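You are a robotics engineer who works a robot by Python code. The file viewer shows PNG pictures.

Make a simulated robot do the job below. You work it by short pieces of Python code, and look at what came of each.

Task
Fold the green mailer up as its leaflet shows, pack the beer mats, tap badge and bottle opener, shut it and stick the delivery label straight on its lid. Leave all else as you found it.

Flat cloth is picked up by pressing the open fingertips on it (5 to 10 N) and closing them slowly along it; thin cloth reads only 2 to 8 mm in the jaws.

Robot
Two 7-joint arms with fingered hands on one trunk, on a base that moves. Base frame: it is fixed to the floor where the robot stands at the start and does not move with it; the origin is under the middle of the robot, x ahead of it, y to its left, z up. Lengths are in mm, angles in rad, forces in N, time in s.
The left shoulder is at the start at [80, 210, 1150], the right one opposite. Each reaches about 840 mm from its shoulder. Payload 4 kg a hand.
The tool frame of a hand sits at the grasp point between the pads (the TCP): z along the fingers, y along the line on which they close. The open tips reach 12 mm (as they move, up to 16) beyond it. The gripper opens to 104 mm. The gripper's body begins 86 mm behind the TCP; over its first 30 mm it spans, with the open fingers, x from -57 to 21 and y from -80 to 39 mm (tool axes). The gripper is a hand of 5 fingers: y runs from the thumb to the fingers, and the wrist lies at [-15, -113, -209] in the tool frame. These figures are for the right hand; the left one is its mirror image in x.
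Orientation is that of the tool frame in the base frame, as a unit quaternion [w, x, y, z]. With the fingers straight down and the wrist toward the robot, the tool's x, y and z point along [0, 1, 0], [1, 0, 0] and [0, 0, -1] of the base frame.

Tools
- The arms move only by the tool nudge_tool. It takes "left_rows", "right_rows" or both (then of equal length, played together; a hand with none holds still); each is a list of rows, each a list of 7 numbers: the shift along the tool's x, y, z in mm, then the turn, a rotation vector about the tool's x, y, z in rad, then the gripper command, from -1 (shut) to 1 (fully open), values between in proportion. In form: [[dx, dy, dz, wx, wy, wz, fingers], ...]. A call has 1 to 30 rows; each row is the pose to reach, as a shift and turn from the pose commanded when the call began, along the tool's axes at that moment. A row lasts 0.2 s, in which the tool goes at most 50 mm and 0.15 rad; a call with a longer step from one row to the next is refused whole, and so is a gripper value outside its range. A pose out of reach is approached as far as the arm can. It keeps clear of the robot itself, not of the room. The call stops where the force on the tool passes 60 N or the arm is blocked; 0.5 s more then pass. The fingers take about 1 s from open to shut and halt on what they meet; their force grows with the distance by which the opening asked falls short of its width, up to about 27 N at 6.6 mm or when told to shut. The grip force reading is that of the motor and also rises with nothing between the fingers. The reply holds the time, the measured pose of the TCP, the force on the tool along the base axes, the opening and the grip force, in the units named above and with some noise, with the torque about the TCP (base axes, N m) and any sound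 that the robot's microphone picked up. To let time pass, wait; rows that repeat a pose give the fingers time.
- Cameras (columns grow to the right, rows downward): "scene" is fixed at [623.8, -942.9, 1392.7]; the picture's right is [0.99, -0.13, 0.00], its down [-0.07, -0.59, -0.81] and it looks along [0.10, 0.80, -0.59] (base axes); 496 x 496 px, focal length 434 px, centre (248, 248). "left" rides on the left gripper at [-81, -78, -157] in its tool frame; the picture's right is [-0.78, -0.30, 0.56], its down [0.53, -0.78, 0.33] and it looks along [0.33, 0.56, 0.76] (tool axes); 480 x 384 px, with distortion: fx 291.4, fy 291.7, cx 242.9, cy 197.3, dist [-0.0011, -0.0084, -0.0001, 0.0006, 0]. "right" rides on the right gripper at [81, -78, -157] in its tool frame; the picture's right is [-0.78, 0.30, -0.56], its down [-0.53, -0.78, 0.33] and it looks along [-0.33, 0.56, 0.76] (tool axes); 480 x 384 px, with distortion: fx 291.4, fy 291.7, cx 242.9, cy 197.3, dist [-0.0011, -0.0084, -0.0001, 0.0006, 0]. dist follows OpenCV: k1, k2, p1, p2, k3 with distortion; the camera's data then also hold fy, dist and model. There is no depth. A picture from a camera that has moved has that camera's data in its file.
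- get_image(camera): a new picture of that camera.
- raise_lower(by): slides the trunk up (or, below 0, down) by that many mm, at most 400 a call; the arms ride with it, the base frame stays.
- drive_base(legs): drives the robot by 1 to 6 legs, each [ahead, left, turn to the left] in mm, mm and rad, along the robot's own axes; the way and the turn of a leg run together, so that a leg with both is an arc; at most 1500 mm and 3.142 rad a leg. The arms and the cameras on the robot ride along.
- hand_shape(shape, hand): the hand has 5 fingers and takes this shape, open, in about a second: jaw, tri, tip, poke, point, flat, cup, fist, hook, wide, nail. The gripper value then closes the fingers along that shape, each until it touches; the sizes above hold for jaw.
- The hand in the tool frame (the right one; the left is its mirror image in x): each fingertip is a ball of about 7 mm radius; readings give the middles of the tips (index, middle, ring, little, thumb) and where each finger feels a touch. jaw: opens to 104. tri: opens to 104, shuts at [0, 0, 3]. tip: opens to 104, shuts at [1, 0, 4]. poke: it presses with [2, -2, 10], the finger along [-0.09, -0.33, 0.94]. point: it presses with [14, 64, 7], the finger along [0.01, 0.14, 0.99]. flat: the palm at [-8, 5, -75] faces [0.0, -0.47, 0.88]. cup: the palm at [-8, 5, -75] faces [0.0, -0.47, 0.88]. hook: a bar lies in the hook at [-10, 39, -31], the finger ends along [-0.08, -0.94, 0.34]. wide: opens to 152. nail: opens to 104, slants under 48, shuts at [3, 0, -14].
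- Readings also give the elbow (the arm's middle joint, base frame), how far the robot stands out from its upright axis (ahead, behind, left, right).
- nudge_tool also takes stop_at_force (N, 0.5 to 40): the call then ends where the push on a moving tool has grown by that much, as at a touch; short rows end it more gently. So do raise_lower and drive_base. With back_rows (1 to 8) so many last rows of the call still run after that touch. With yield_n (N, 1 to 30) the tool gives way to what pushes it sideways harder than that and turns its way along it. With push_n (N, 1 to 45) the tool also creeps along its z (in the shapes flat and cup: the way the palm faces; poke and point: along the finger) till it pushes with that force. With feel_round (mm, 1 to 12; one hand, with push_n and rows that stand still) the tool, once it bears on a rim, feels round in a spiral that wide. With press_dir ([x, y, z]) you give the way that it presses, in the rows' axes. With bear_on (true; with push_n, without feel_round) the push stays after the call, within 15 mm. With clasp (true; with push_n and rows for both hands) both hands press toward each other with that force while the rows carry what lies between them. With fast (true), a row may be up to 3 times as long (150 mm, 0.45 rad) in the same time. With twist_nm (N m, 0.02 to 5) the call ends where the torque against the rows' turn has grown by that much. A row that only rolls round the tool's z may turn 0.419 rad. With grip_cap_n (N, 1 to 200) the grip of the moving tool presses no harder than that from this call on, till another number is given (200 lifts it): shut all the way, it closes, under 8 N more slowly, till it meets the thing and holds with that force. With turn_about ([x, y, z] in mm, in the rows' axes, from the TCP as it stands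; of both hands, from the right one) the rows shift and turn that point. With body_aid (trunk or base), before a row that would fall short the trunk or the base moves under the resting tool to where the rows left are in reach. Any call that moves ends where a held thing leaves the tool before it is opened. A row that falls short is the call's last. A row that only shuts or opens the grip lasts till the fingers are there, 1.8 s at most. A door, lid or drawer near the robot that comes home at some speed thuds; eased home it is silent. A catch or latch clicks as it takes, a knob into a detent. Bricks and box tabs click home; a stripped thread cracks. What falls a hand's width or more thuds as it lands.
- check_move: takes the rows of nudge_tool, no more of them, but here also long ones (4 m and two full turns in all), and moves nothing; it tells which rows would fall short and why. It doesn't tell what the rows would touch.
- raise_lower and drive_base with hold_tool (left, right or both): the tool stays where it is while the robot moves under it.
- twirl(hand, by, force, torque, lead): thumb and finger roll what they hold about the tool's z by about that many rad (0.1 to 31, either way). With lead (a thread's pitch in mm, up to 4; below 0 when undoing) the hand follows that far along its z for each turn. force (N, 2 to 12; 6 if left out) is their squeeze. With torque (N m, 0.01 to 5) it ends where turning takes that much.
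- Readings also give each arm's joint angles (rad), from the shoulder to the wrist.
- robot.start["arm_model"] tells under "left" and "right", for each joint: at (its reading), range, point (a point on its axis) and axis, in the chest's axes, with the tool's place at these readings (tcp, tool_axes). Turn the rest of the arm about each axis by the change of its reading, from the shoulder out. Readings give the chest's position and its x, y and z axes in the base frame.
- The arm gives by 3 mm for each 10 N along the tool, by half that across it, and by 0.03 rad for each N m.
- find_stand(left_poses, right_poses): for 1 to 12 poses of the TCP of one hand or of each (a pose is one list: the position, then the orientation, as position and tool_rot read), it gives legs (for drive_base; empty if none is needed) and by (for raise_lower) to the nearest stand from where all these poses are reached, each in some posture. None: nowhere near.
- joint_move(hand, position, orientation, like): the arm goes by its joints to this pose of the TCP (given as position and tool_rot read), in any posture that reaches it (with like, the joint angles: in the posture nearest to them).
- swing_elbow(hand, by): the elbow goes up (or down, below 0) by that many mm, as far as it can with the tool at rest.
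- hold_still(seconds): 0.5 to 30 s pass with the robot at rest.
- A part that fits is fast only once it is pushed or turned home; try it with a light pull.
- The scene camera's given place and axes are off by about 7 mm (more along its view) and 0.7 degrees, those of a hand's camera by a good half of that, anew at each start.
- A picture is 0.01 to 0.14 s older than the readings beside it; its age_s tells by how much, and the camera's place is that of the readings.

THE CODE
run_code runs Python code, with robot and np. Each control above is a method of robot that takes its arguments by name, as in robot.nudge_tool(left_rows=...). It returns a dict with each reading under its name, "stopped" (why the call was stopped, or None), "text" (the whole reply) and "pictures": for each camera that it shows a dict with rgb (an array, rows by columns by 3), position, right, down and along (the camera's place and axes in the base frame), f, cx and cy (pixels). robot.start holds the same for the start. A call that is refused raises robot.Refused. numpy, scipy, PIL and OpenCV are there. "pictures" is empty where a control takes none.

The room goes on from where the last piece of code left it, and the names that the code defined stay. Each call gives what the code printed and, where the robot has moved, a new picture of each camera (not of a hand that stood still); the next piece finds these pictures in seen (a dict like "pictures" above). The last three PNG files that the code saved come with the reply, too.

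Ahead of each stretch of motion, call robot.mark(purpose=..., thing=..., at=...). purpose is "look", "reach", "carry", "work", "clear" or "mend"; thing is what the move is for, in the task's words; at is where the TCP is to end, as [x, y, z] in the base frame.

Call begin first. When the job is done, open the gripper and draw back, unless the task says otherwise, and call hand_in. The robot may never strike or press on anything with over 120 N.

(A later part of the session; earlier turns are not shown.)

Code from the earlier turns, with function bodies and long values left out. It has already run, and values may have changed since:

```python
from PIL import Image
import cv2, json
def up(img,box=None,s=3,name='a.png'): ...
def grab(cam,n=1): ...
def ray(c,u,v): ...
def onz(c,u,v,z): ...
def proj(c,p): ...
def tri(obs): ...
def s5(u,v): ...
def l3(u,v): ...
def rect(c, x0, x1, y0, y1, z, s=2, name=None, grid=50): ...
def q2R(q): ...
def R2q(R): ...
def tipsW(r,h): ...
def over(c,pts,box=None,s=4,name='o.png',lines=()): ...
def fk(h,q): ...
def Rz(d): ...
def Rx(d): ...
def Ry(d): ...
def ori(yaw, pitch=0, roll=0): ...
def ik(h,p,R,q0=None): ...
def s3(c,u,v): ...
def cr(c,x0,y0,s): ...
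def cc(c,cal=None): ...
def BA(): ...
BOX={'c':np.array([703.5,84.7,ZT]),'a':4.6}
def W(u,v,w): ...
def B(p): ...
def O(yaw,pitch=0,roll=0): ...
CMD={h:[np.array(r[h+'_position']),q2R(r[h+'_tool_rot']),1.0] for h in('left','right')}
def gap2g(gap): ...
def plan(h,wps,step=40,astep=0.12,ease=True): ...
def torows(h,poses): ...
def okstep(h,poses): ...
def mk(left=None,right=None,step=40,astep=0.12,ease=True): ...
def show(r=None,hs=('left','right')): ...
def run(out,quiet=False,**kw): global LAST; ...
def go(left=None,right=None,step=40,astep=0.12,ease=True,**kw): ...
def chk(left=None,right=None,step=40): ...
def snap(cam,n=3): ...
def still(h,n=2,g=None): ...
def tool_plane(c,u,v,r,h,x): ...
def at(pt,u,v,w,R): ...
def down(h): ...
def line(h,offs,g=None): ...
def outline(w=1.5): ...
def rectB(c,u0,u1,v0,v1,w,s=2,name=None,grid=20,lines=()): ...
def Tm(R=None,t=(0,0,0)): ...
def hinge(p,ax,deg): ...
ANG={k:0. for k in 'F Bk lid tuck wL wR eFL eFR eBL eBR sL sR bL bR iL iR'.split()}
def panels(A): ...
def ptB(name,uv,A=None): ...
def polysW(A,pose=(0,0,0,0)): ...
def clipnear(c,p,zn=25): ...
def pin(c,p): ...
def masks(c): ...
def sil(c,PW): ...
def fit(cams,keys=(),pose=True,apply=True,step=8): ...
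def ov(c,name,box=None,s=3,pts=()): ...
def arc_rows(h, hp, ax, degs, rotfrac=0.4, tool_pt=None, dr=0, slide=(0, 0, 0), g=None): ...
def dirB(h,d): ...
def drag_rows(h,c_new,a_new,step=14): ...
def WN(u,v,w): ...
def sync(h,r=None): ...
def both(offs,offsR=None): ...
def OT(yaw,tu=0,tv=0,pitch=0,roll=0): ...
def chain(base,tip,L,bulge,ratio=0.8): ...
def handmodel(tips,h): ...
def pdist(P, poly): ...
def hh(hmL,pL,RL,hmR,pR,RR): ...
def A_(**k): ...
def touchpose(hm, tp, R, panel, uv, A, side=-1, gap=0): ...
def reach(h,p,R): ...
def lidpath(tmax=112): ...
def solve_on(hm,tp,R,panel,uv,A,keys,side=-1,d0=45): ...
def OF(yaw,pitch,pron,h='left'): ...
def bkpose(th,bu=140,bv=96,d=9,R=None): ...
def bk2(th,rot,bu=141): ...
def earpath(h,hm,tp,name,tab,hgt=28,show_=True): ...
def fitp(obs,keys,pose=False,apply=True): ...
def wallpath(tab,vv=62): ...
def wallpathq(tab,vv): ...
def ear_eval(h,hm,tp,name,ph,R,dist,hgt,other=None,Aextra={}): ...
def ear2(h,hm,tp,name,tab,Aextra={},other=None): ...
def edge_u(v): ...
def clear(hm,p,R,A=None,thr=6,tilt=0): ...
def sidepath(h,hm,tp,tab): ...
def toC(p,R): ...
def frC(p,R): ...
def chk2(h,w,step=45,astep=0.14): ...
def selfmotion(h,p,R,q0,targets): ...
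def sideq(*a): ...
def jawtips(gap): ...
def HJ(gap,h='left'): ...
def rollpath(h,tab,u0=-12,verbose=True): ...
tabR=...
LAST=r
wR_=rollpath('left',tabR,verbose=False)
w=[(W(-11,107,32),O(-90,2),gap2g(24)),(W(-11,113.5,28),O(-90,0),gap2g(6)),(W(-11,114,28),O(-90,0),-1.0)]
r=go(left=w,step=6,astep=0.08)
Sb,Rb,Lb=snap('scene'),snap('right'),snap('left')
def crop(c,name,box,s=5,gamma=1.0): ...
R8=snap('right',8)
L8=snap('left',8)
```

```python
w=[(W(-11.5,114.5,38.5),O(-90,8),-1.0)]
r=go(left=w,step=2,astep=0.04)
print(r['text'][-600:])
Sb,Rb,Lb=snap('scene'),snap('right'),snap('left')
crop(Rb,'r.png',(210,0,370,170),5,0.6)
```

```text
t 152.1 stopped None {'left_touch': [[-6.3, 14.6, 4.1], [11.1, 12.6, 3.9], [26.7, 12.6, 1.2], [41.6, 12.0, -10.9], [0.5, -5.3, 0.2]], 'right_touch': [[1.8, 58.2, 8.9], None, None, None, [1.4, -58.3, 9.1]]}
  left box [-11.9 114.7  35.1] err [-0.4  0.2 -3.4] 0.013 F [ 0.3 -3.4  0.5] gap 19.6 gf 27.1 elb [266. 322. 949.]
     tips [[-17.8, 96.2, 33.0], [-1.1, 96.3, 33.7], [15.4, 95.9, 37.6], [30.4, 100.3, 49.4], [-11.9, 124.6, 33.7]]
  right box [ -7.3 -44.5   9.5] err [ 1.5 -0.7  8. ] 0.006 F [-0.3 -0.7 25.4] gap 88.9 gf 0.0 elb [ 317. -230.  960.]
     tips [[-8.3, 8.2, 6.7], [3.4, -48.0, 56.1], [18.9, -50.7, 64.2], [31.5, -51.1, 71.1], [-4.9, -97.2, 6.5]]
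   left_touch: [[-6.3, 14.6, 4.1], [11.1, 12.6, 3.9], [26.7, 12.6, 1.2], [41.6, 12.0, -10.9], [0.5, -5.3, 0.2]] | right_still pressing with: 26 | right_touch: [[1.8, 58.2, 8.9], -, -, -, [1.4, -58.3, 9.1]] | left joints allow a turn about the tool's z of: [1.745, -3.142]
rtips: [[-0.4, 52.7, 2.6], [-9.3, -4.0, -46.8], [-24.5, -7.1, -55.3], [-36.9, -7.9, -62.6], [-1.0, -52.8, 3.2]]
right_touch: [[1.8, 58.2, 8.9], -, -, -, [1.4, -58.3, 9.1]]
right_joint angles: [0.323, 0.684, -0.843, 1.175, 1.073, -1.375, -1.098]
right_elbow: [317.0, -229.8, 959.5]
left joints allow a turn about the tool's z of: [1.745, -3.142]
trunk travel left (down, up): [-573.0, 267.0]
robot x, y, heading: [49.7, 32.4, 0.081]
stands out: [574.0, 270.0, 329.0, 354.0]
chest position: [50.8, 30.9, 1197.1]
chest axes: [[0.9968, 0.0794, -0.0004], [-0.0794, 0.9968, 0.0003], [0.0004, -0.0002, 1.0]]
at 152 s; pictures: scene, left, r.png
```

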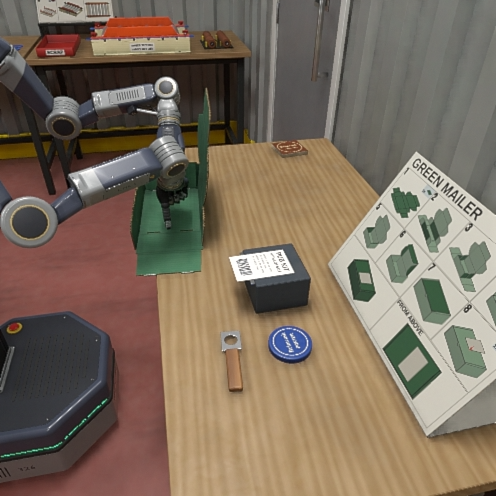

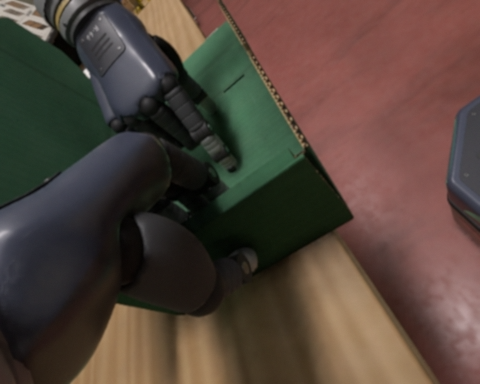

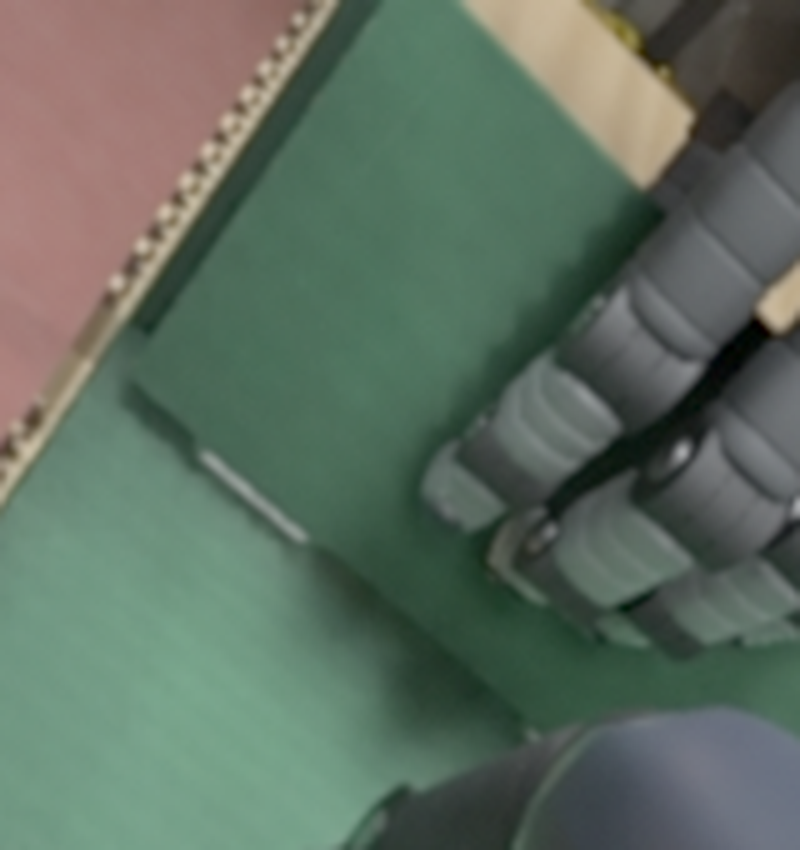

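```python
c=cc(Rb); q=cr(c,210,0,5)
for uv in [(200,453),(307,542),(128,378),(125,385),(135,325),(520,732)]:
    print(uv,[np.round(B(onz(*q(*uv),z)),1).tolist() for z in (783.5,786)])
q=cr(c,0,0,2)
for uv in [(216,666),(227,648),(335,695),(328,713)]: print(np.round(B(onz(*q(*uv),783.3)),1))
fit([Sb,Rb,Lb],['Bk','sL','F'],step=4,apply=False)
ov(Lb,'l.png',box=(200,100,380,290),s=5)
```

```text
(200, 453) [[-53.2, 102.5, 1.5], [-53.7, 99.1, 4.0]]
(307, 542) [[-27.5, 103.0, 1.5], [-28.3, 99.6, 4.0]]
(128, 378) [[-71.1, 105.4, 1.5], [-71.3, 102.1, 4.0]]
(125, 385) [[-70.9, 103.3, 1.5], [-71.1, 100.0, 4.0]]
(135, 325) [[-75.2, 118.7, 1.5], [-75.3, 115.1, 4.0]]
(520, 732) [[29.3, 100.9, 1.5], [27.6, 97.6, 4.0]]
[ -55.9 -114.4    1.3]
[ -55.7 -109.9    1.3]
[ -24.6 -109.2    1.3]
[ -24.3 -113.6    1.3]
fit 20377 -> 18425 pose [ 0.5  0.4 -0. ] {'Bk': np.float64(82.6), 'sL': np.float64(89.5), 'F': np.float64(87.9)}
at 152 s; pictures: l.png
```

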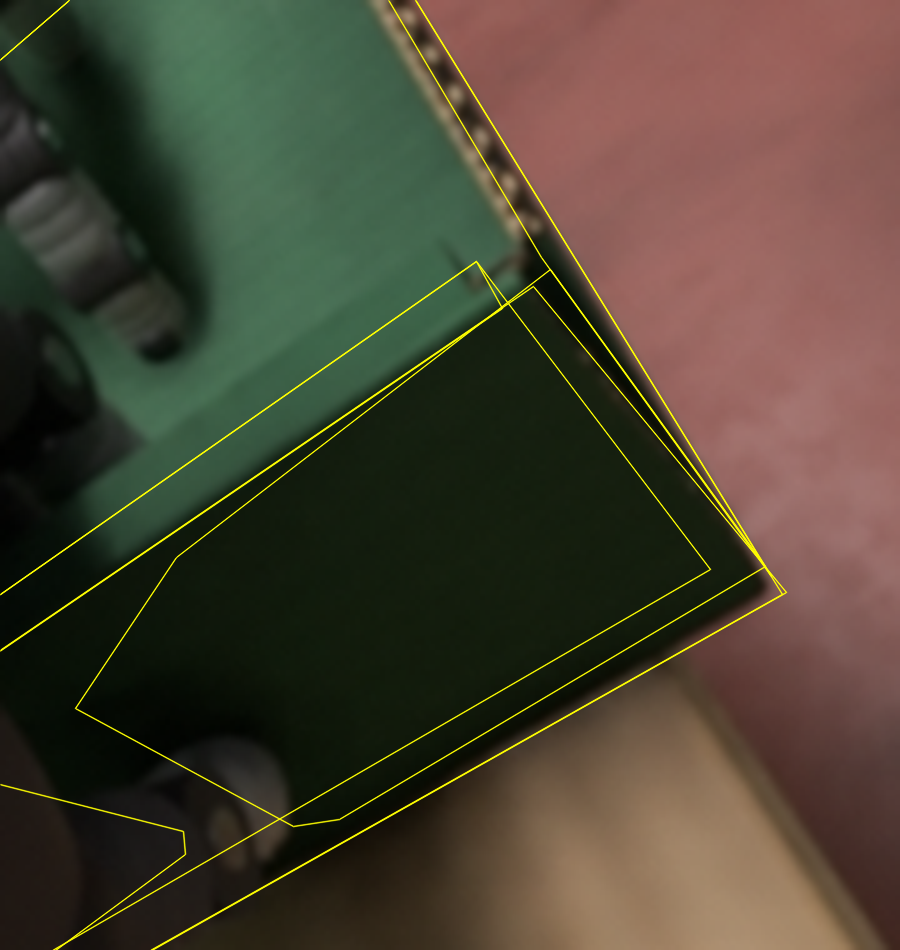

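```python
sync('left')
p0=CMD['left'][0].copy(); R0_=CMD['left'][1]
R=O(-90,3); g=gap2g(27)
rows=[(W(-11.5,112.5,34),R0_,g),(W(-11.5,111.5,28),O(-90,6),g),(W(-11.5,111,20),O(-90,4),g),(W(-11.5,111,15.5),R,g),(W(-11.5,111.5,15.5),R,gap2g(18)),(W(-11.5,113,16),R,-1.0),(W(-11.5,114,17),R,-1.0),(W(-11.5,114,17.5),R,-1.0)]
r=run({'left':rows})
Sb,Rb,Lb=snap('scene'),snap('right'),snap('left')
crop(Rb,'r.png',(210,0,370,170),5,0.6)
```

```text
t 154.6 stopped None {'left_touch': [[-5.1, 11.1, 2.3], [11.0, 11.4, 3.0], [27.3, 11.0, -1.1], [42.7, 10.6, -12.5], [0.6, -2.7, 1.0]], 'right_touch': [[2.3, 57.1, 8.7], None, None, None, [0.4, -59.7, 8.8]]}
  left box [-11.7 117.2  13.7] err [-0.2  3.2 -3.8] 0.009 F [-0.2  1.4 -4.2] gap 15.8 gf 26.6 elb [264. 319. 948.]
     tips [[-16.5, 101.5, 12.3], [-0.4, 102.6, 11.6], [15.4, 100.3, 15.6], [31.2, 101.5, 27.8], [-12.3, 124.4, 11.5]]
  right box [ -6.7 -42.6  10.1] err [2.1 1.2 8.6] 0.005 F [-0.4 -2.1 25.6] gap 89.9 gf 0.1 elb [ 317. -230.  960.]
     tips [[-7.7, 9.7, 6.6], [4.0, -46.4, 56.6], [19.5, -49.1, 64.7], [32.1, -49.6, 71.7], [-4.3, -95.3, 6.8]]
   left_touch: [[-5.1, 11.1, 2.3], [11.0, 11.4, 3.0], [27.3, 11.0, -1.1], [42.7, 10.6, -12.5], [0.6, -2.7, 1.0]] | right_still pressing with: 26 | right_touch: [[2.3, 57.1, 8.7], -, -, -, [0.4, -59.7, 8.8]] | left joints allow a turn about the tool's z of: [1.745, -4.712]
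at 155 s; pictures: scene, left, r.png
```

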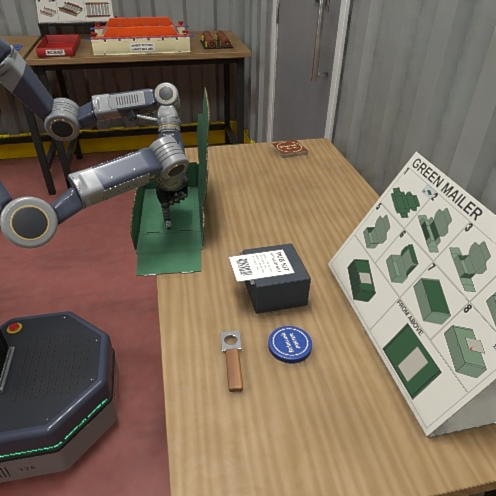

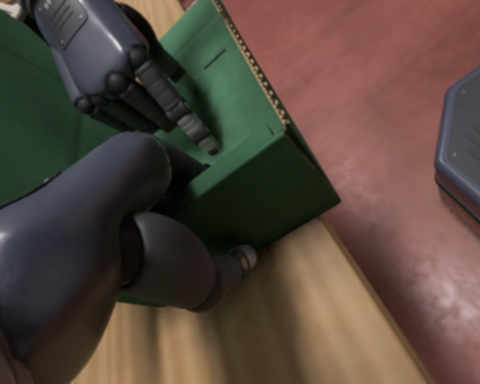

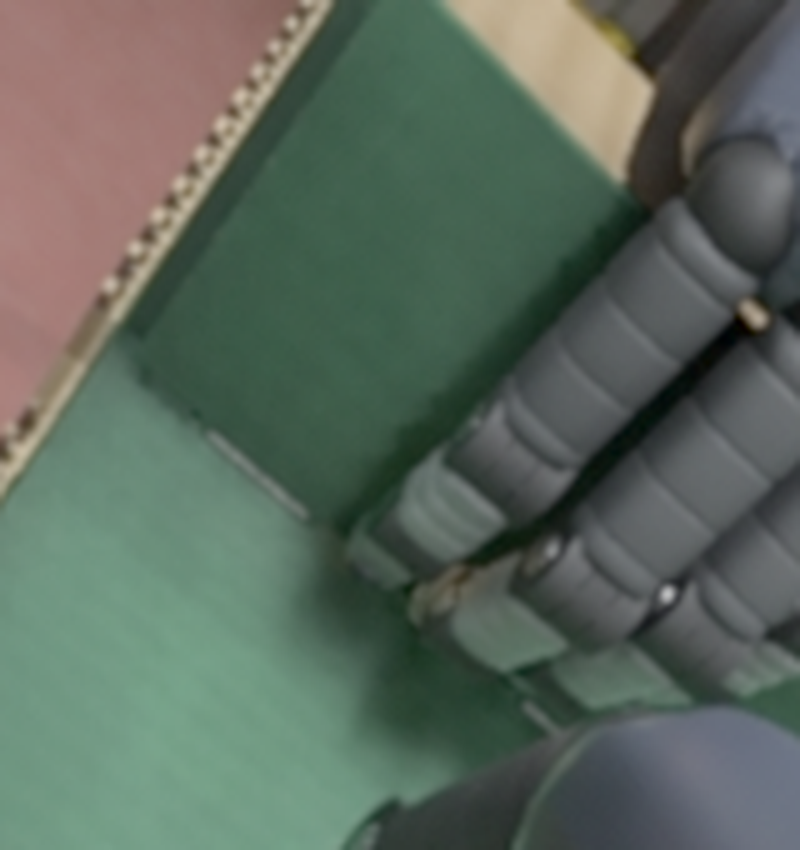

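```python
print(r['text']); print(r.keys())
R8=snap('right',8); c=cc(R8); crop(R8,'r.png',(225,50,335,160),9,0.6)
q=cr(c,210,0,5)
for uv in [(208,433),(307,520),(142,378),(527,705)]:
    print(uv,[np.round(B(onz(*q(*uv),z)),1).tolist() for z in (783.5,785)])
q=cr(c,0,0,2)
for uv in [(216,666),(227,648),(335,695),(328,713)]: print(np.round(B(onz(*q(*uv),783.3)),1))
crop(R8,'r2.png',(90,300,190,384),8,0.6)
```

```text
t: 154.6
left_position: [544.7, 199.3, 795.7]
left_tool_rot: [0.03, 1.0, 0.0, -0.002]
left_force: [-0.2, 1.4, -4.2]
left_torque: [0.05, 0.06, -0.09]
left_finger_gap: 15.8
left_grasp_force: 26.6
left_shape: jaw
left_fingertips: [[-4.8, 15.6, 2.4], [11.3, 14.5, 2.9], [27.0, 17.1, -1.0], [42.8, 16.6, -13.3], [-0.6, -7.3, 1.8]]
left_touch: [[-5.1, 11.1, 2.3], [11.0, 11.4, 3.0], [27.3, 11.0, -1.1], [42.7, 10.6, -12.5], [0.6, -2.7, 1.0]]
left_joint angles: [0.326, 0.648, -0.429, 1.082, 0.962, -1.676, -1.518]
left_elbow: [264.4, 318.9, 947.5]
right_position: [549.3, 39.5, 792.1]
right_tool_rot: [-0.013, -0.012, 1.0, 0.001]
right_force: [-0.4, -2.1, 25.6]
right_still pressing with: 26
right_torque: [-0.36, 0.06, -0.03]
right_finger_gap: 89.9
right_grasp_force: 0.1
right_shape: nail
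right_fingertips: [[-0.4, 52.3, 3.6], [-9.3, -4.0, -46.8], [-24.5, -7.1, -55.3], [-36.9, -7.9, -62.6], [-1.0, -52.8, 3.2]]
right_touch: [[2.3, 57.1, 8.7], -, -, -, [0.4, -59.7, 8.8]]
right_joint angles: [0.326, 0.682, -0.841, 1.178, 1.077, -1.375, -1.101]
right_elbow: [317.0, -229.8, 959.5]
left joints allow a turn about the tool's z of: [1.745, -4.712]
trunk travel left (down, up): [-573.0, 267.0]
robot x, y, heading: [49.7, 32.4, 0.081]
stands out: [572.0, 270.0, 328.0, 353.0]
chest position: [51.9, 31.2, 1198.4]
chest axes: [[0.9968, 0.0794, -0.0009], [-0.0794, 0.9968, -0.0007], [0.0009, 0.0007, 1.0]]
dict_keys(['stopped', 'text', 't', 'left_position', 'left_tool_rot', 'left_force', 'left_torque', 'left_finger_gap', 'left_grasp_force', 'left_shape', 'left_fingertips', 'left_touch', 'left_joint angles', 'left_elbow', 'right_position', 'right_tool_rot', 'right_force', 'right_still pressing with', 'right_torque', 'right_finger_gap', 'right_grasp_force', 'right_shape', 'right_fingertips', 'right_touch', 'right_joint angles', 'right_elbow', "left joints allow a turn about the tool's z of", 'trunk travel left (down, up)', 'robot x, y, heading', 'stands out', 'chest position', 'chest axes', 'pictures'])
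(208, 433) [[-52.0, 107.6, 1.5], [-52.3, 105.6, 3.0]]
(307, 520) [[-27.7, 107.2, 1.5], [-28.2, 105.1, 3.0]]
(142, 378) [[-67.3, 107.3, 1.5], [-67.4, 105.2, 3.0]]
(527, 705) [[30.7, 108.1, 1.5], [29.7, 106.1, 3.0]]
[ -54.8 -114.5    1.3]
[ -54.7 -110.1    1.3]
[ -23.8 -109.5    1.3]
[ -23.5 -113.9    1.3]
at 155 s; pictures: r.png, r2.png
```

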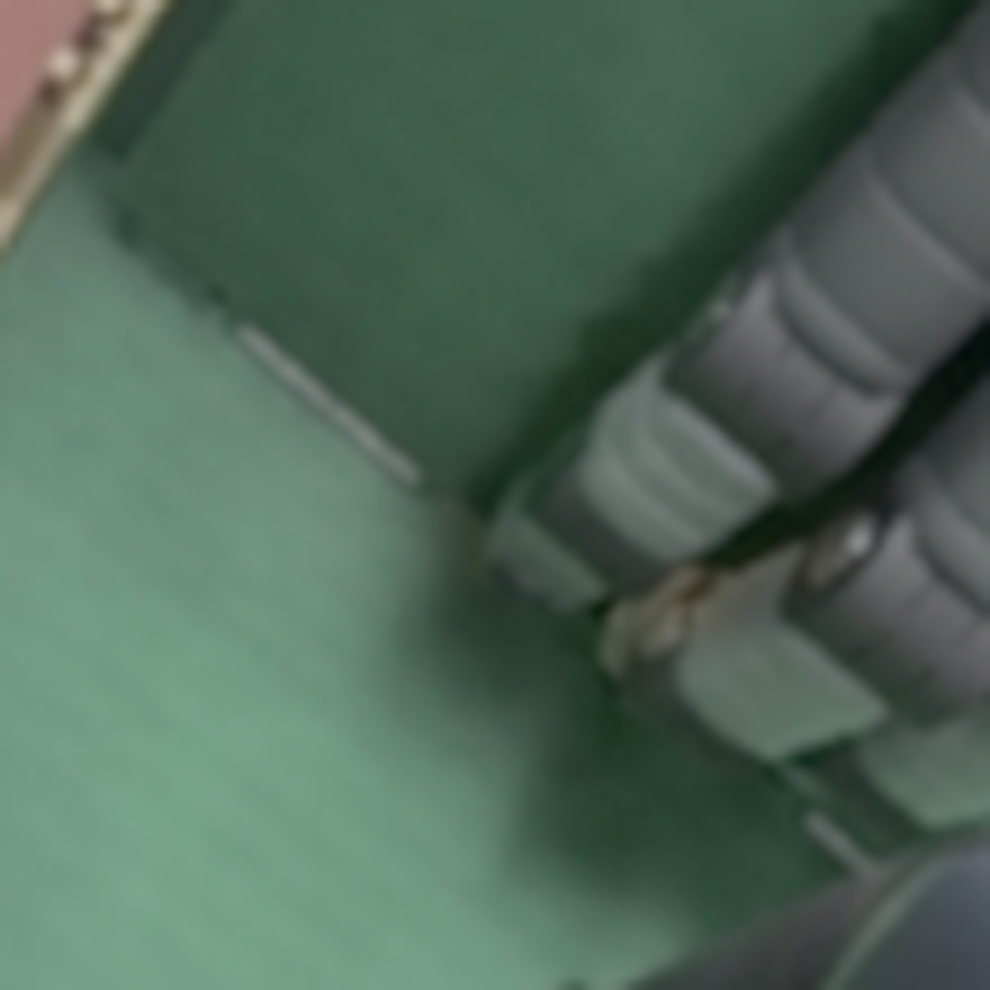

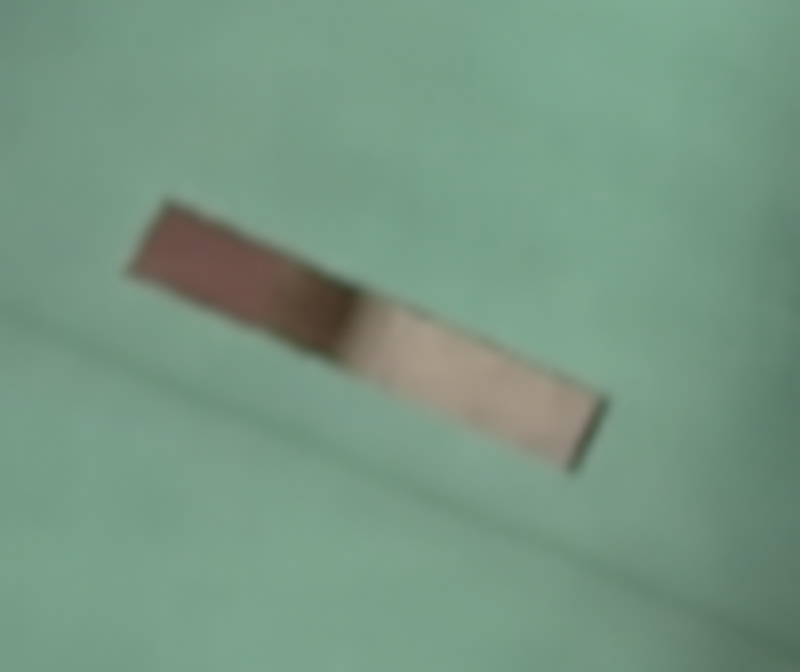

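```python
p,R,g=CMD['left']
r=run({'left':[(p+[0,0,-2],R,-1.0),(p+[0,0,-4.5],R,-1.0),(p+[0,0,-7],R,-1.0),(p+[0,0,-7],R,-1.0)]})
R8=snap('right',8); c=cc(R8); crop(R8,'r.png',(225,50,335,160),9,0.6)
```

```text
t 155.5 stopped None {'left_touch': [[-5.5, 9.9, 2.7], [10.6, 10.4, 2.8], [26.7, 9.7, -1.5], [42.7, 10.3, -11.3], [-1.0, -2.5, 1.4]], 'right_touch': [[3.0, 57.8, 8.8], None, None, None, [1.1, -59.2, 9.2]]}
  left box [-11.7 116.1  13. ] err [-0.2  2.1  2.5] 0.008 F [-1.5  2.7  5.7] gap 14.8 gf 26.6 elb [264. 320. 948.]
     tips [[-17.6, 102.1, 10.5], [-0.4, 101.5, 11.0], [15.1, 101.0, 14.6], [31.0, 101.8, 25.6], [-12.7, 123.3, 11.7]]
  right box [ -7.1 -42.5  10. ] err [1.7 1.3 8.5] 0.006 F [ 0.5 -1.2 25.5] gap 88.4 gf 0.0 elb [ 317. -230.  960.]
     tips [[-8.1, 9.8, 6.3], [3.5, -46.1, 56.6], [18.9, -48.8, 64.7], [31.5, -49.2, 71.7], [-4.7, -95.2, 6.9]]
   left_touch: [[-5.5, 9.9, 2.7], [10.6, 10.4, 2.8], [26.7, 9.7, -1.5], [42.7, 10.3, -11.3], [-1.0, -2.5, 1.4]] | right_still pressing with: 26 | right_touch: [[3.0, 57.8, 8.8], -, -, -, [1.1, -59.2, 9.2]] | left joints allow a turn about the tool's z of: [1.745, -4.538]
at 156 s; pictures: scene, r.png
```

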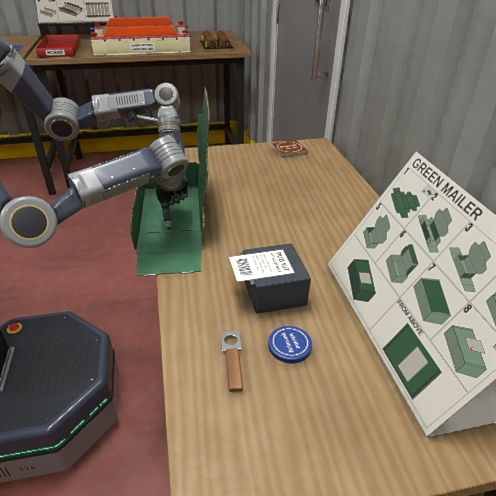

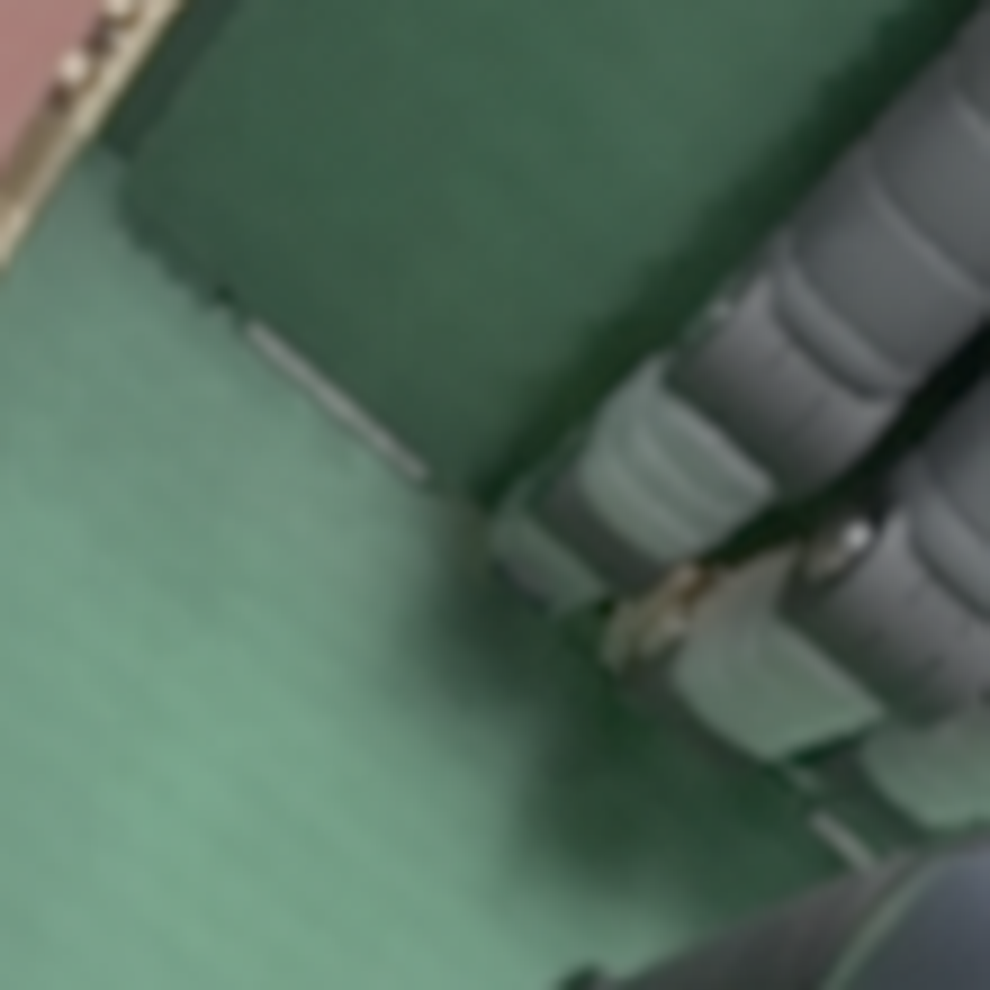

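```python
R8=snap('right',16); c=cc(R8); L8=snap('left',16); S8=snap('scene',8)
q=cr(c,90,300,8)
print('crease',[np.round(B(onz(*q(*uv),783.3)),1).tolist() for uv in [(0,315),(400,482),(800,662)]])
print('slot',[np.round(B(onz(*q(*uv),783.3)),1).tolist() for uv in [(128,272),(168,198),(608,400),(573,472)]])
def rectP(c,o,ex,ey,nx,ny,res,name,gamma=0.6):
    c=cc(c); X,Y=np.meshgrid(np.arange(int(nx/res))*res,np.arange(int(ny/res))*res)
    Pb=np.array(o)+X[...,None]*np.array(ex)+Y[...,None]*np.array(ey); Pw=BOX['c']+Pb.reshape(-1,3)@Rz(BOX['a']).T
    uv=np.array(proj(c,Pw)).reshape(X.shape+(2,)).astype(np.float32)
    im=cv2.remap(np.clip(c['rgb'],0,255).astype(np.float32),uv[...,0],uv[...,1],cv2.INTER_CUBIC)
    im=np.clip(im,0,255)/255; im=np.clip((im**gamma-0.15)/0.6,0,1); Image.fromarray((im*255).astype(np.uint8)).save(name); return im
_=rectP(R8,(-85,108,30),(1,0,0),(0,0,-1),130,42,0.125,'r.png')
crop(L8,'l.png',(190,100,360,260),6,0.6)
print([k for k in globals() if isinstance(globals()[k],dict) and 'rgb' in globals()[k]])
```

```text
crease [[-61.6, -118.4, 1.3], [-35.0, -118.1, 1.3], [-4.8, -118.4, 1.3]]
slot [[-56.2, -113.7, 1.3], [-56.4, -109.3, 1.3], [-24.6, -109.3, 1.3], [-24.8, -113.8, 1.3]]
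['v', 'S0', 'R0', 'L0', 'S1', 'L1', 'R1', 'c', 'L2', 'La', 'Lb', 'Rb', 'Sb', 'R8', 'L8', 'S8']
at 156 s; pictures: r.png, l.png
```

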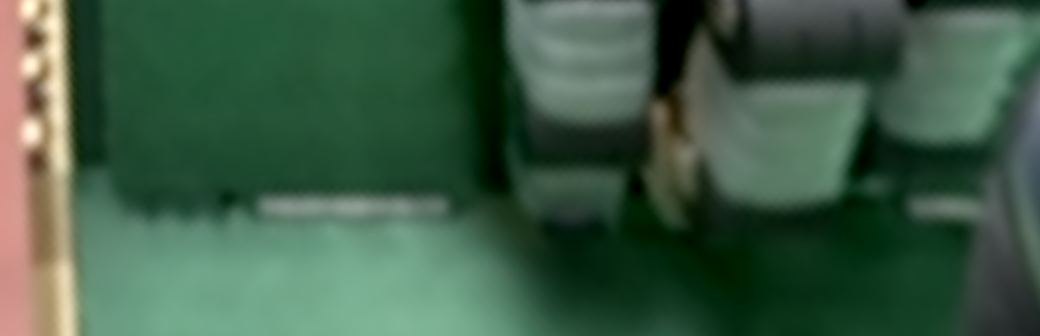

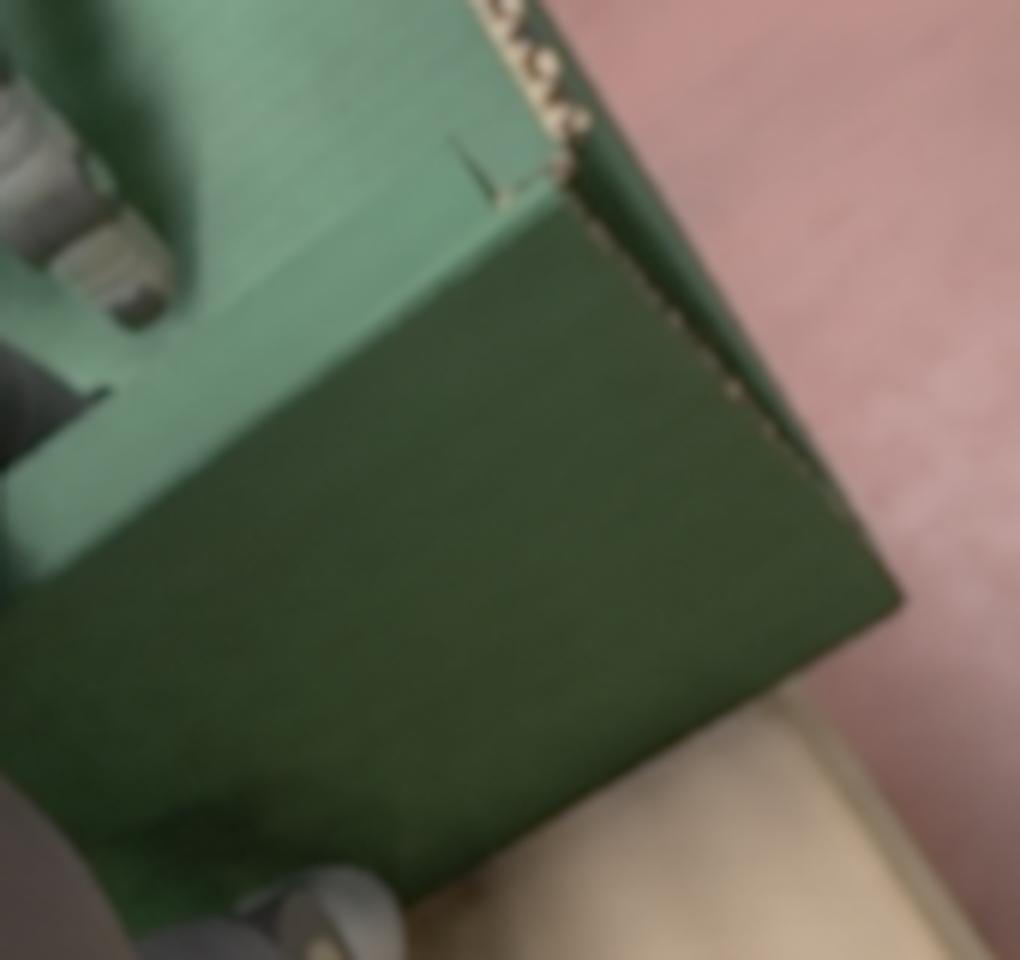

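```python
sync('left'); p,R,g=CMD['left']
robot.mark(purpose='clear',thing='green mailer: left inner wall',at=np.round(W(-11.5,112,24)).tolist())
r=run({'left':[(W(-11.5,114,14),R,gap2g(24)),(W(-11.5,112,17),R,gap2g(36)),(W(-11.5,109,24),R,gap2g(44))]})
R8=snap('right',16); c=cc(R8); crop(R8,'r2.png',(225,50,335,160),9,0.6)
_=rectP(R8,(-85,108,30),(1,0,0),(0,0,-1),130,42,0.125,'r.png')
```

```text
t 157.3 stopped None {'left_touch': [[-6.7, 24.1, 5.9], None, None, None, None], 'right_touch': [[0.5, 49.8, 8.3], None, None, None, [0.0, -59.3, 9.2]]}
  left box [-12.5 108.2  21.3] err [-1.  -0.8 -2.7] 0.007 F [ 0.3 -1.2  0.5] gap 45.3 gf 0.1 elb [261. 316. 947.]
     tips [[-17.9, 78.3, 19.2], [-1.8, 77.6, 19.3], [16.2, 78.5, 22.9], [29.8, 78.3, 34.8], [-12.4, 137.9, 16.7]]
  right box [ -6.9 -42.1  10. ] err [1.9 1.7 8.5] 0.007 F [-0.   0.2 24.6] gap 92.8 gf 0.2 elb [ 317. -230.  960.]
     tips [[-7.8, 6.5, 4.6], [3.7, -45.7, 56.6], [19.1, -48.3, 64.7], [31.7, -48.8, 71.7], [-5.3, -96.5, 7.4]]
   left_touch: [[-6.7, 24.1, 5.9], -, -, -, -] | right_still pressing with: 26 | right_touch: [[0.5, 49.8, 8.3], -, -, -, [0.0, -59.3, 9.2]] | left joints allow a turn about the tool's z of: [1.745, -4.712]
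at 157 s; pictures: scene, right, left, r2.png, r.png
```

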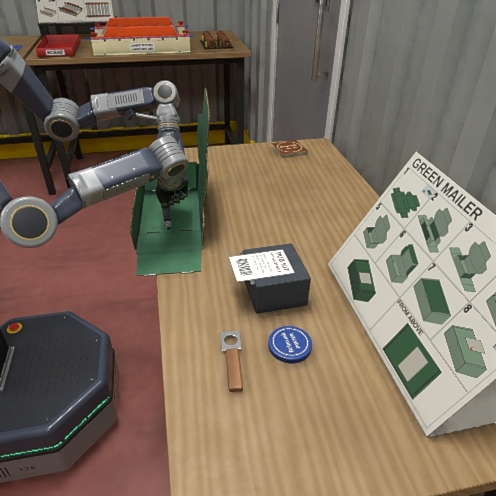

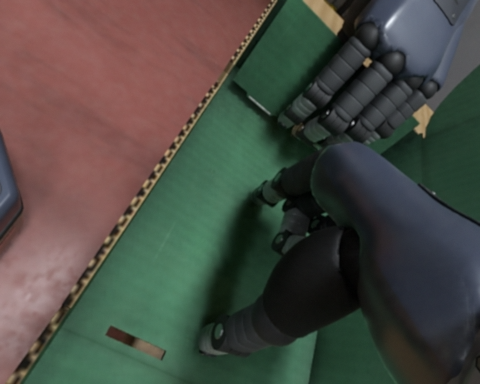

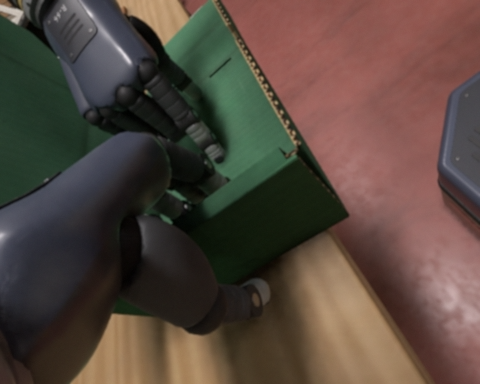

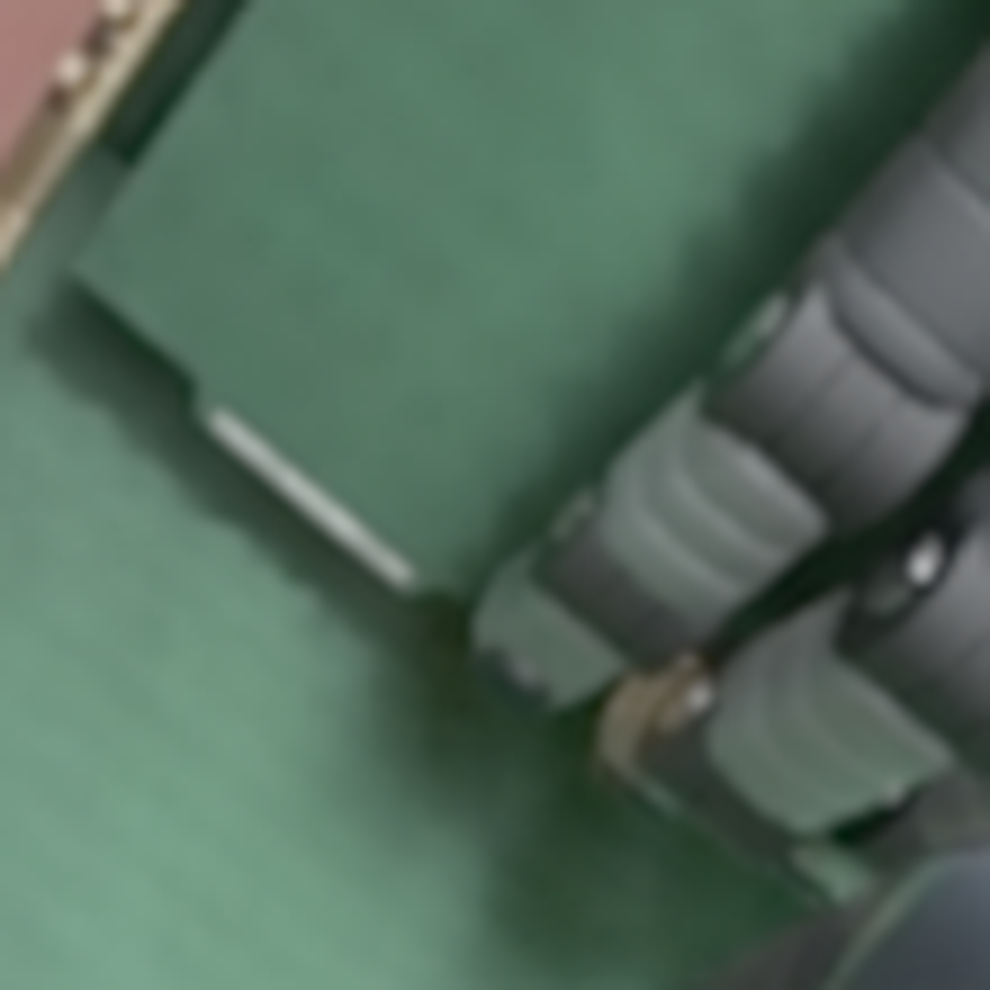

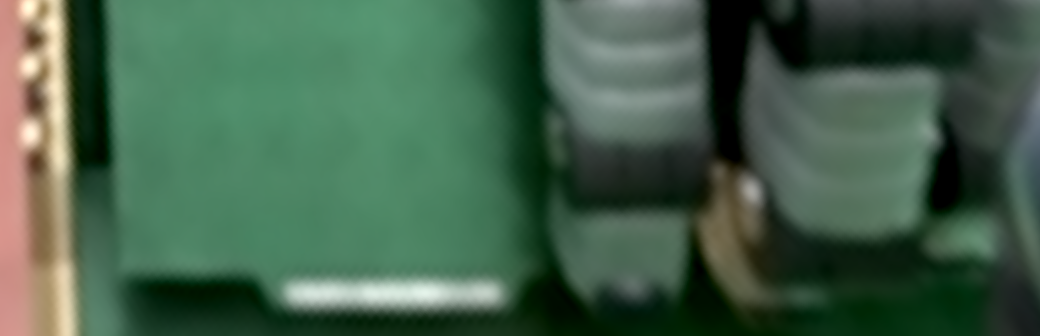

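```python
sync('left'); R=O(-90,0)
robot.mark(purpose='work',thing='green mailer: left inner wall tabs',at=np.round(W(-11.5,120,14)).tolist())
rows=[(W(-11.5,109,17),O(-90,2),gap2g(36)),(W(-11.5,111,13.5),R,gap2g(26)),(W(-11.5,114,13),R,gap2g(14)),(W(-11.5,116,13),R,-1.0),(W(-11.5,118,13),O(-90,2),-1.0),(W(-11.5,120.5,13.5),O(-90,4),-1.0),(W(-11.5,123,14),O(-90,6),-1.0),(W(-11.5,125,14.5),O(-90,8),-1.0),(W(-11.5,125,14.5),O(-90,8),-1.0)]
r=run({'left':rows}); print(r['left_torque'],r['left_fingertips'])
R8=snap('right',16); c=cc(R8); crop(R8,'r2.png',(225,50,335,160),9,0.6)
_=rectP(R8,(-85,108,30),(1,0,0),(0,0,-1),130,42,0.125,'r.png')
```

```text
t 159.6 stopped None {'left_touch': [[-8.8, 10.0, 2.4], [10.0, 9.4, 2.4], [27.0, 9.6, -1.7], [42.0, 10.9, -12.8], [-2.2, 1.7, 0.4]], 'right_touch': [[1.9, 58.7, 8.9], None, None, None, [1.0, -56.2, 10.0]]}
  left box [-10.6 120.5  14.8] err [ 0.9 -4.5  0.3] 0.01 F [ 1.3 -9.6 -1.7] gap 12.1 gf 27.0 elb [267. 326. 949.]
     tips [[-19.4, 106.5, 13.3], [-0.4, 106.1, 12.8], [16.4, 105.3, 18.5], [31.4, 106.8, 29.3], [-13.2, 124.8, 14.2]]
  right box [ -7.4 -44.6  10. ] err [ 1.4 -0.8  8.5] 0.009 F [-1.5  0.9 25.1] gap 89.6 gf 0.1 elb [ 317. -231.  958.]
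     tips [[-9.3, 7.9, 6.0], [3.2, -48.0, 56.6], [18.7, -50.6, 64.7], [31.2, -51.0, 71.7], [-6.0, -96.6, 7.4]]
   left_touch: [[-8.8, 10.0, 2.4], [10.0, 9.4, 2.4], [27.0, 9.6, -1.7], [42.0, 10.9, -12.8], [-2.2, 1.7, 0.4]] | right_still pressing with: 26 | right_touch: [[1.9, 58.7, 8.9], -, -, -, [1.0, -56.2, 10.0]] | left joints allow a turn about the tool's z of: [1.571, -4.712]
[0.16, -0.02, -0.17] [[-8.7, 13.8, 3.4], [10.3, 13.9, 4.0], [27.1, 15.3, -1.5], [42.2, 15.2, -12.4], [-2.6, -4.3, 0.0]]
at 160 s; pictures: scene, right, left, r2.png, r.png
```

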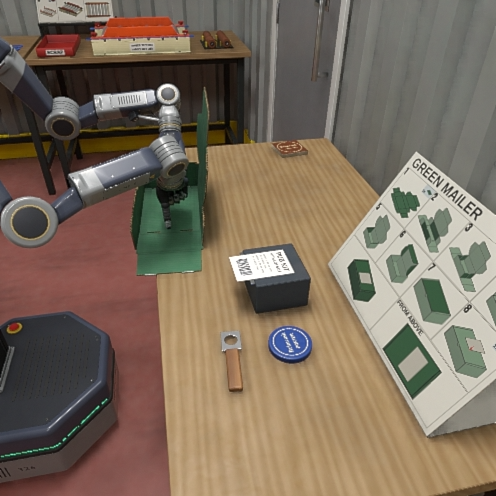

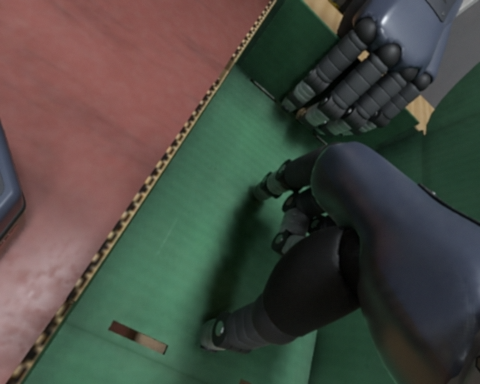

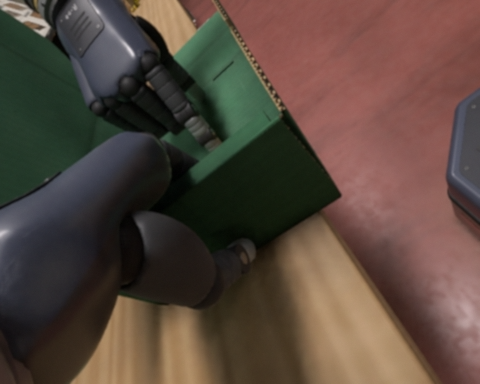

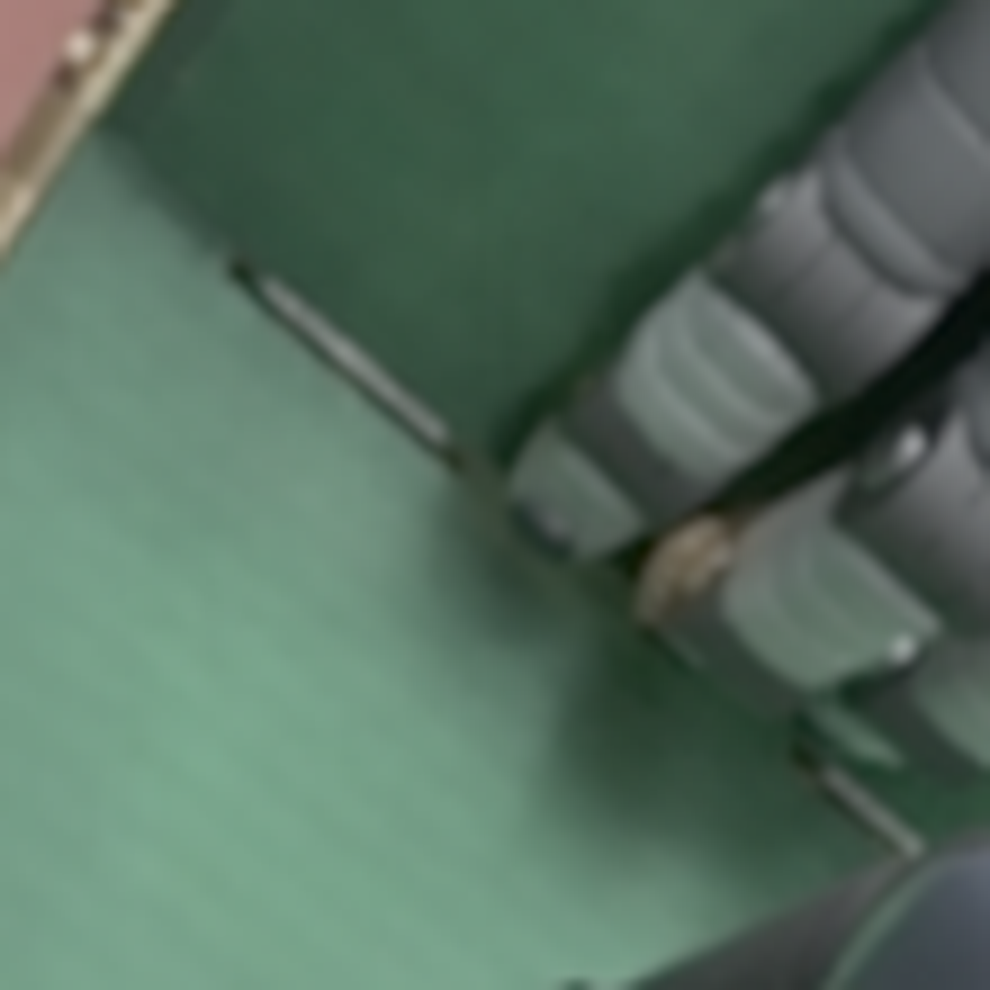

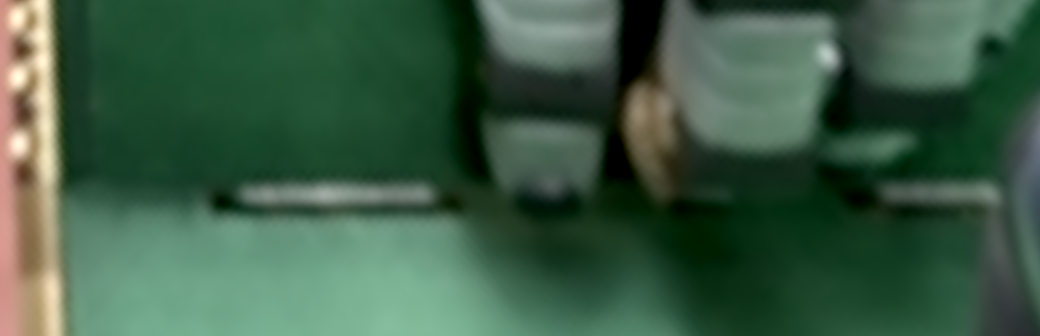

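```python
print([l for l in r['text'].split('\n') if not l.startswith(('left_','right_','chest'))])
rows=[(W(-11.5,123,11.5),O(-90,4),-1.0),(W(-11.5,121,9.5),O(-90,1),-1.0),(W(-11.5,118,9.5),O(-90,0),-1.0)]
r=run({'left':rows}); print([l for l in r['text'].split('\n') if not l.startswith(('left_','right_','chest'))])
R8=snap('right',12); im1=rectP(R8,(-85,108,30),(1,0,0),(0,0,-1),130,42,0.125,'r.png')
sync('left'); R=O(-90,0)
robot.mark(purpose='clear',thing='green mailer: left inner wall',at=np.round(W(-11.5,113,24)).tolist())
r=run({'left':[(W(-11.5,116,14),R,gap2g(22)),(W(-11.5,114,17),R,gap2g(34)),(W(-11.5,113,24),R,gap2g(42))]}); print([l for l in r['text'].split('\n') if not l.startswith(('left_','right_','chest'))])
R8=snap('right',16); crop(R8,'r2.png',(225,50,335,160),9,0.6)
im2=rectP(R8,(-85,108,30),(1,0,0),(0,0,-1),130,42,0.125,'r.png'); Image.fromarray((np.vstack([im1,im2])*255).astype(np.uint8)).save('r.png')
```

```text
['t: 159.6', "left joints allow a turn about the tool's z of: [1.571, -4.712]", 'trunk travel left (down, up): [-573.0, 267.0]', 'robot x, y, heading: [49.7, 32.3, 0.079]', 'stands out: [574.0, 270.0, 328.0, 354.0]']
t 160.7 stopped None {'left_touch': [[-6.3, 8.2, 2.7], [10.0, 8.2, 2.2], [27.2, 8.0, -0.5], None, [-1.0, -1.5, -0.5]], 'right_touch': [[3.1, 58.3, 9.0], None, None, None, [1.0, -57.4, 9.8]]}
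  left box [ -9.9 118.7  15.4] err [1.6 0.7 5.9] 0.011 F [-2.1 -0.1  8.8] gap 12.5 gf 26.9 elb [264. 318. 948.]
     tips [[-16.3, 106.8, 12.6], [0.1, 105.5, 13.5], [16.7, 104.5, 17.4], [31.9, 105.0, 28.3], [-12.0, 124.8, 15.0]]
  right box [ -7.2 -44.2  11.1] err [ 1.6 -0.4  9.6] 0.008 F [-0.6 -1.2 26.5] gap 88.8 gf 0.0 elb [ 317. -231.  958.]
     tips [[-9.1, 8.3, 7.2], [3.4, -47.7, 57.7], [18.9, -50.3, 65.8], [31.4, -50.7, 72.8], [-5.9, -96.1, 8.1]]
   left_touch: [[-6.3, 8.2, 2.7], [10.0, 8.2, 2.2], [27.2, 8.0, -0.5], -, [-1.0, -1.5, -0.5]] | right_still pressing with: 26 | right_touch: [[3.1, 58.3, 9.0], -, -, -, [1.0, -57.4, 9.8]] | left joints allow a turn about the tool's z of: [1.745, -4.538]
['t: 160.7', "left joints allow a turn about the tool's z of: [1.745, -4.538]", 'trunk travel left (down, up): [-573.0, 267.0]', 'robot x, y, heading: [49.7, 32.5, 0.081]', 'stands out: [571.0, 270.0, 328.0, 353.0]']
t 161.8 stopped None {'left_touch': [None, [10.5, 21.0, 5.8], None, None, None], 'right_touch': [[1.6, 54.5, 8.5], None, None, None, [1.5, -57.2, 10.2]]}
  left box [-10.8 115.   20.2] err [ 0.7  2.  -3.8] 0.009 F [ 0.3 -0.9  0.4] gap 39.2 gf 0.0 elb [264. 319. 949.]
     tips [[-16.9, 84.3, 16.3], [-0.1, 87.6, 15.7], [16.5, 89.8, 19.8], [31.5, 87.8, 32.3], [-11.8, 142.6, 18.7]]
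  right box [ -7.  -44.1  11.1] err [ 1.8 -0.3  9.6] 0.009 F [-0.2  0.6 24.9] gap 91.9 gf 0.1 elb [ 322. -228.  956.]
     tips [[-8.8, 7.7, 6.0], [3.7, -47.6, 57.7], [19.2, -50.2, 65.8], [31.8, -50.6, 72.7], [-5.6, -96.0, 8.1]]
   left_touch: [-, [10.5, 21.0, 5.8], -, -, -] | right_still pressing with: 26 | right_touch: [[1.6, 54.5, 8.5], -, -, -, [1.5, -57.2, 10.2]] | left joints allow a turn about the tool's z of: [1.745, -4.538]
['t: 161.8', "left joints allow a turn about the tool's z of: [1.745, -4.538]", 'trunk travel left (down, up): [-573.0, 267.0]', 'robot x, y, heading: [49.7, 32.4, 0.081]', 'stands out: [571.0, 270.0, 326.0, 353.0]']
at 162 s; pictures: scene, left, r2.png, r.png
```

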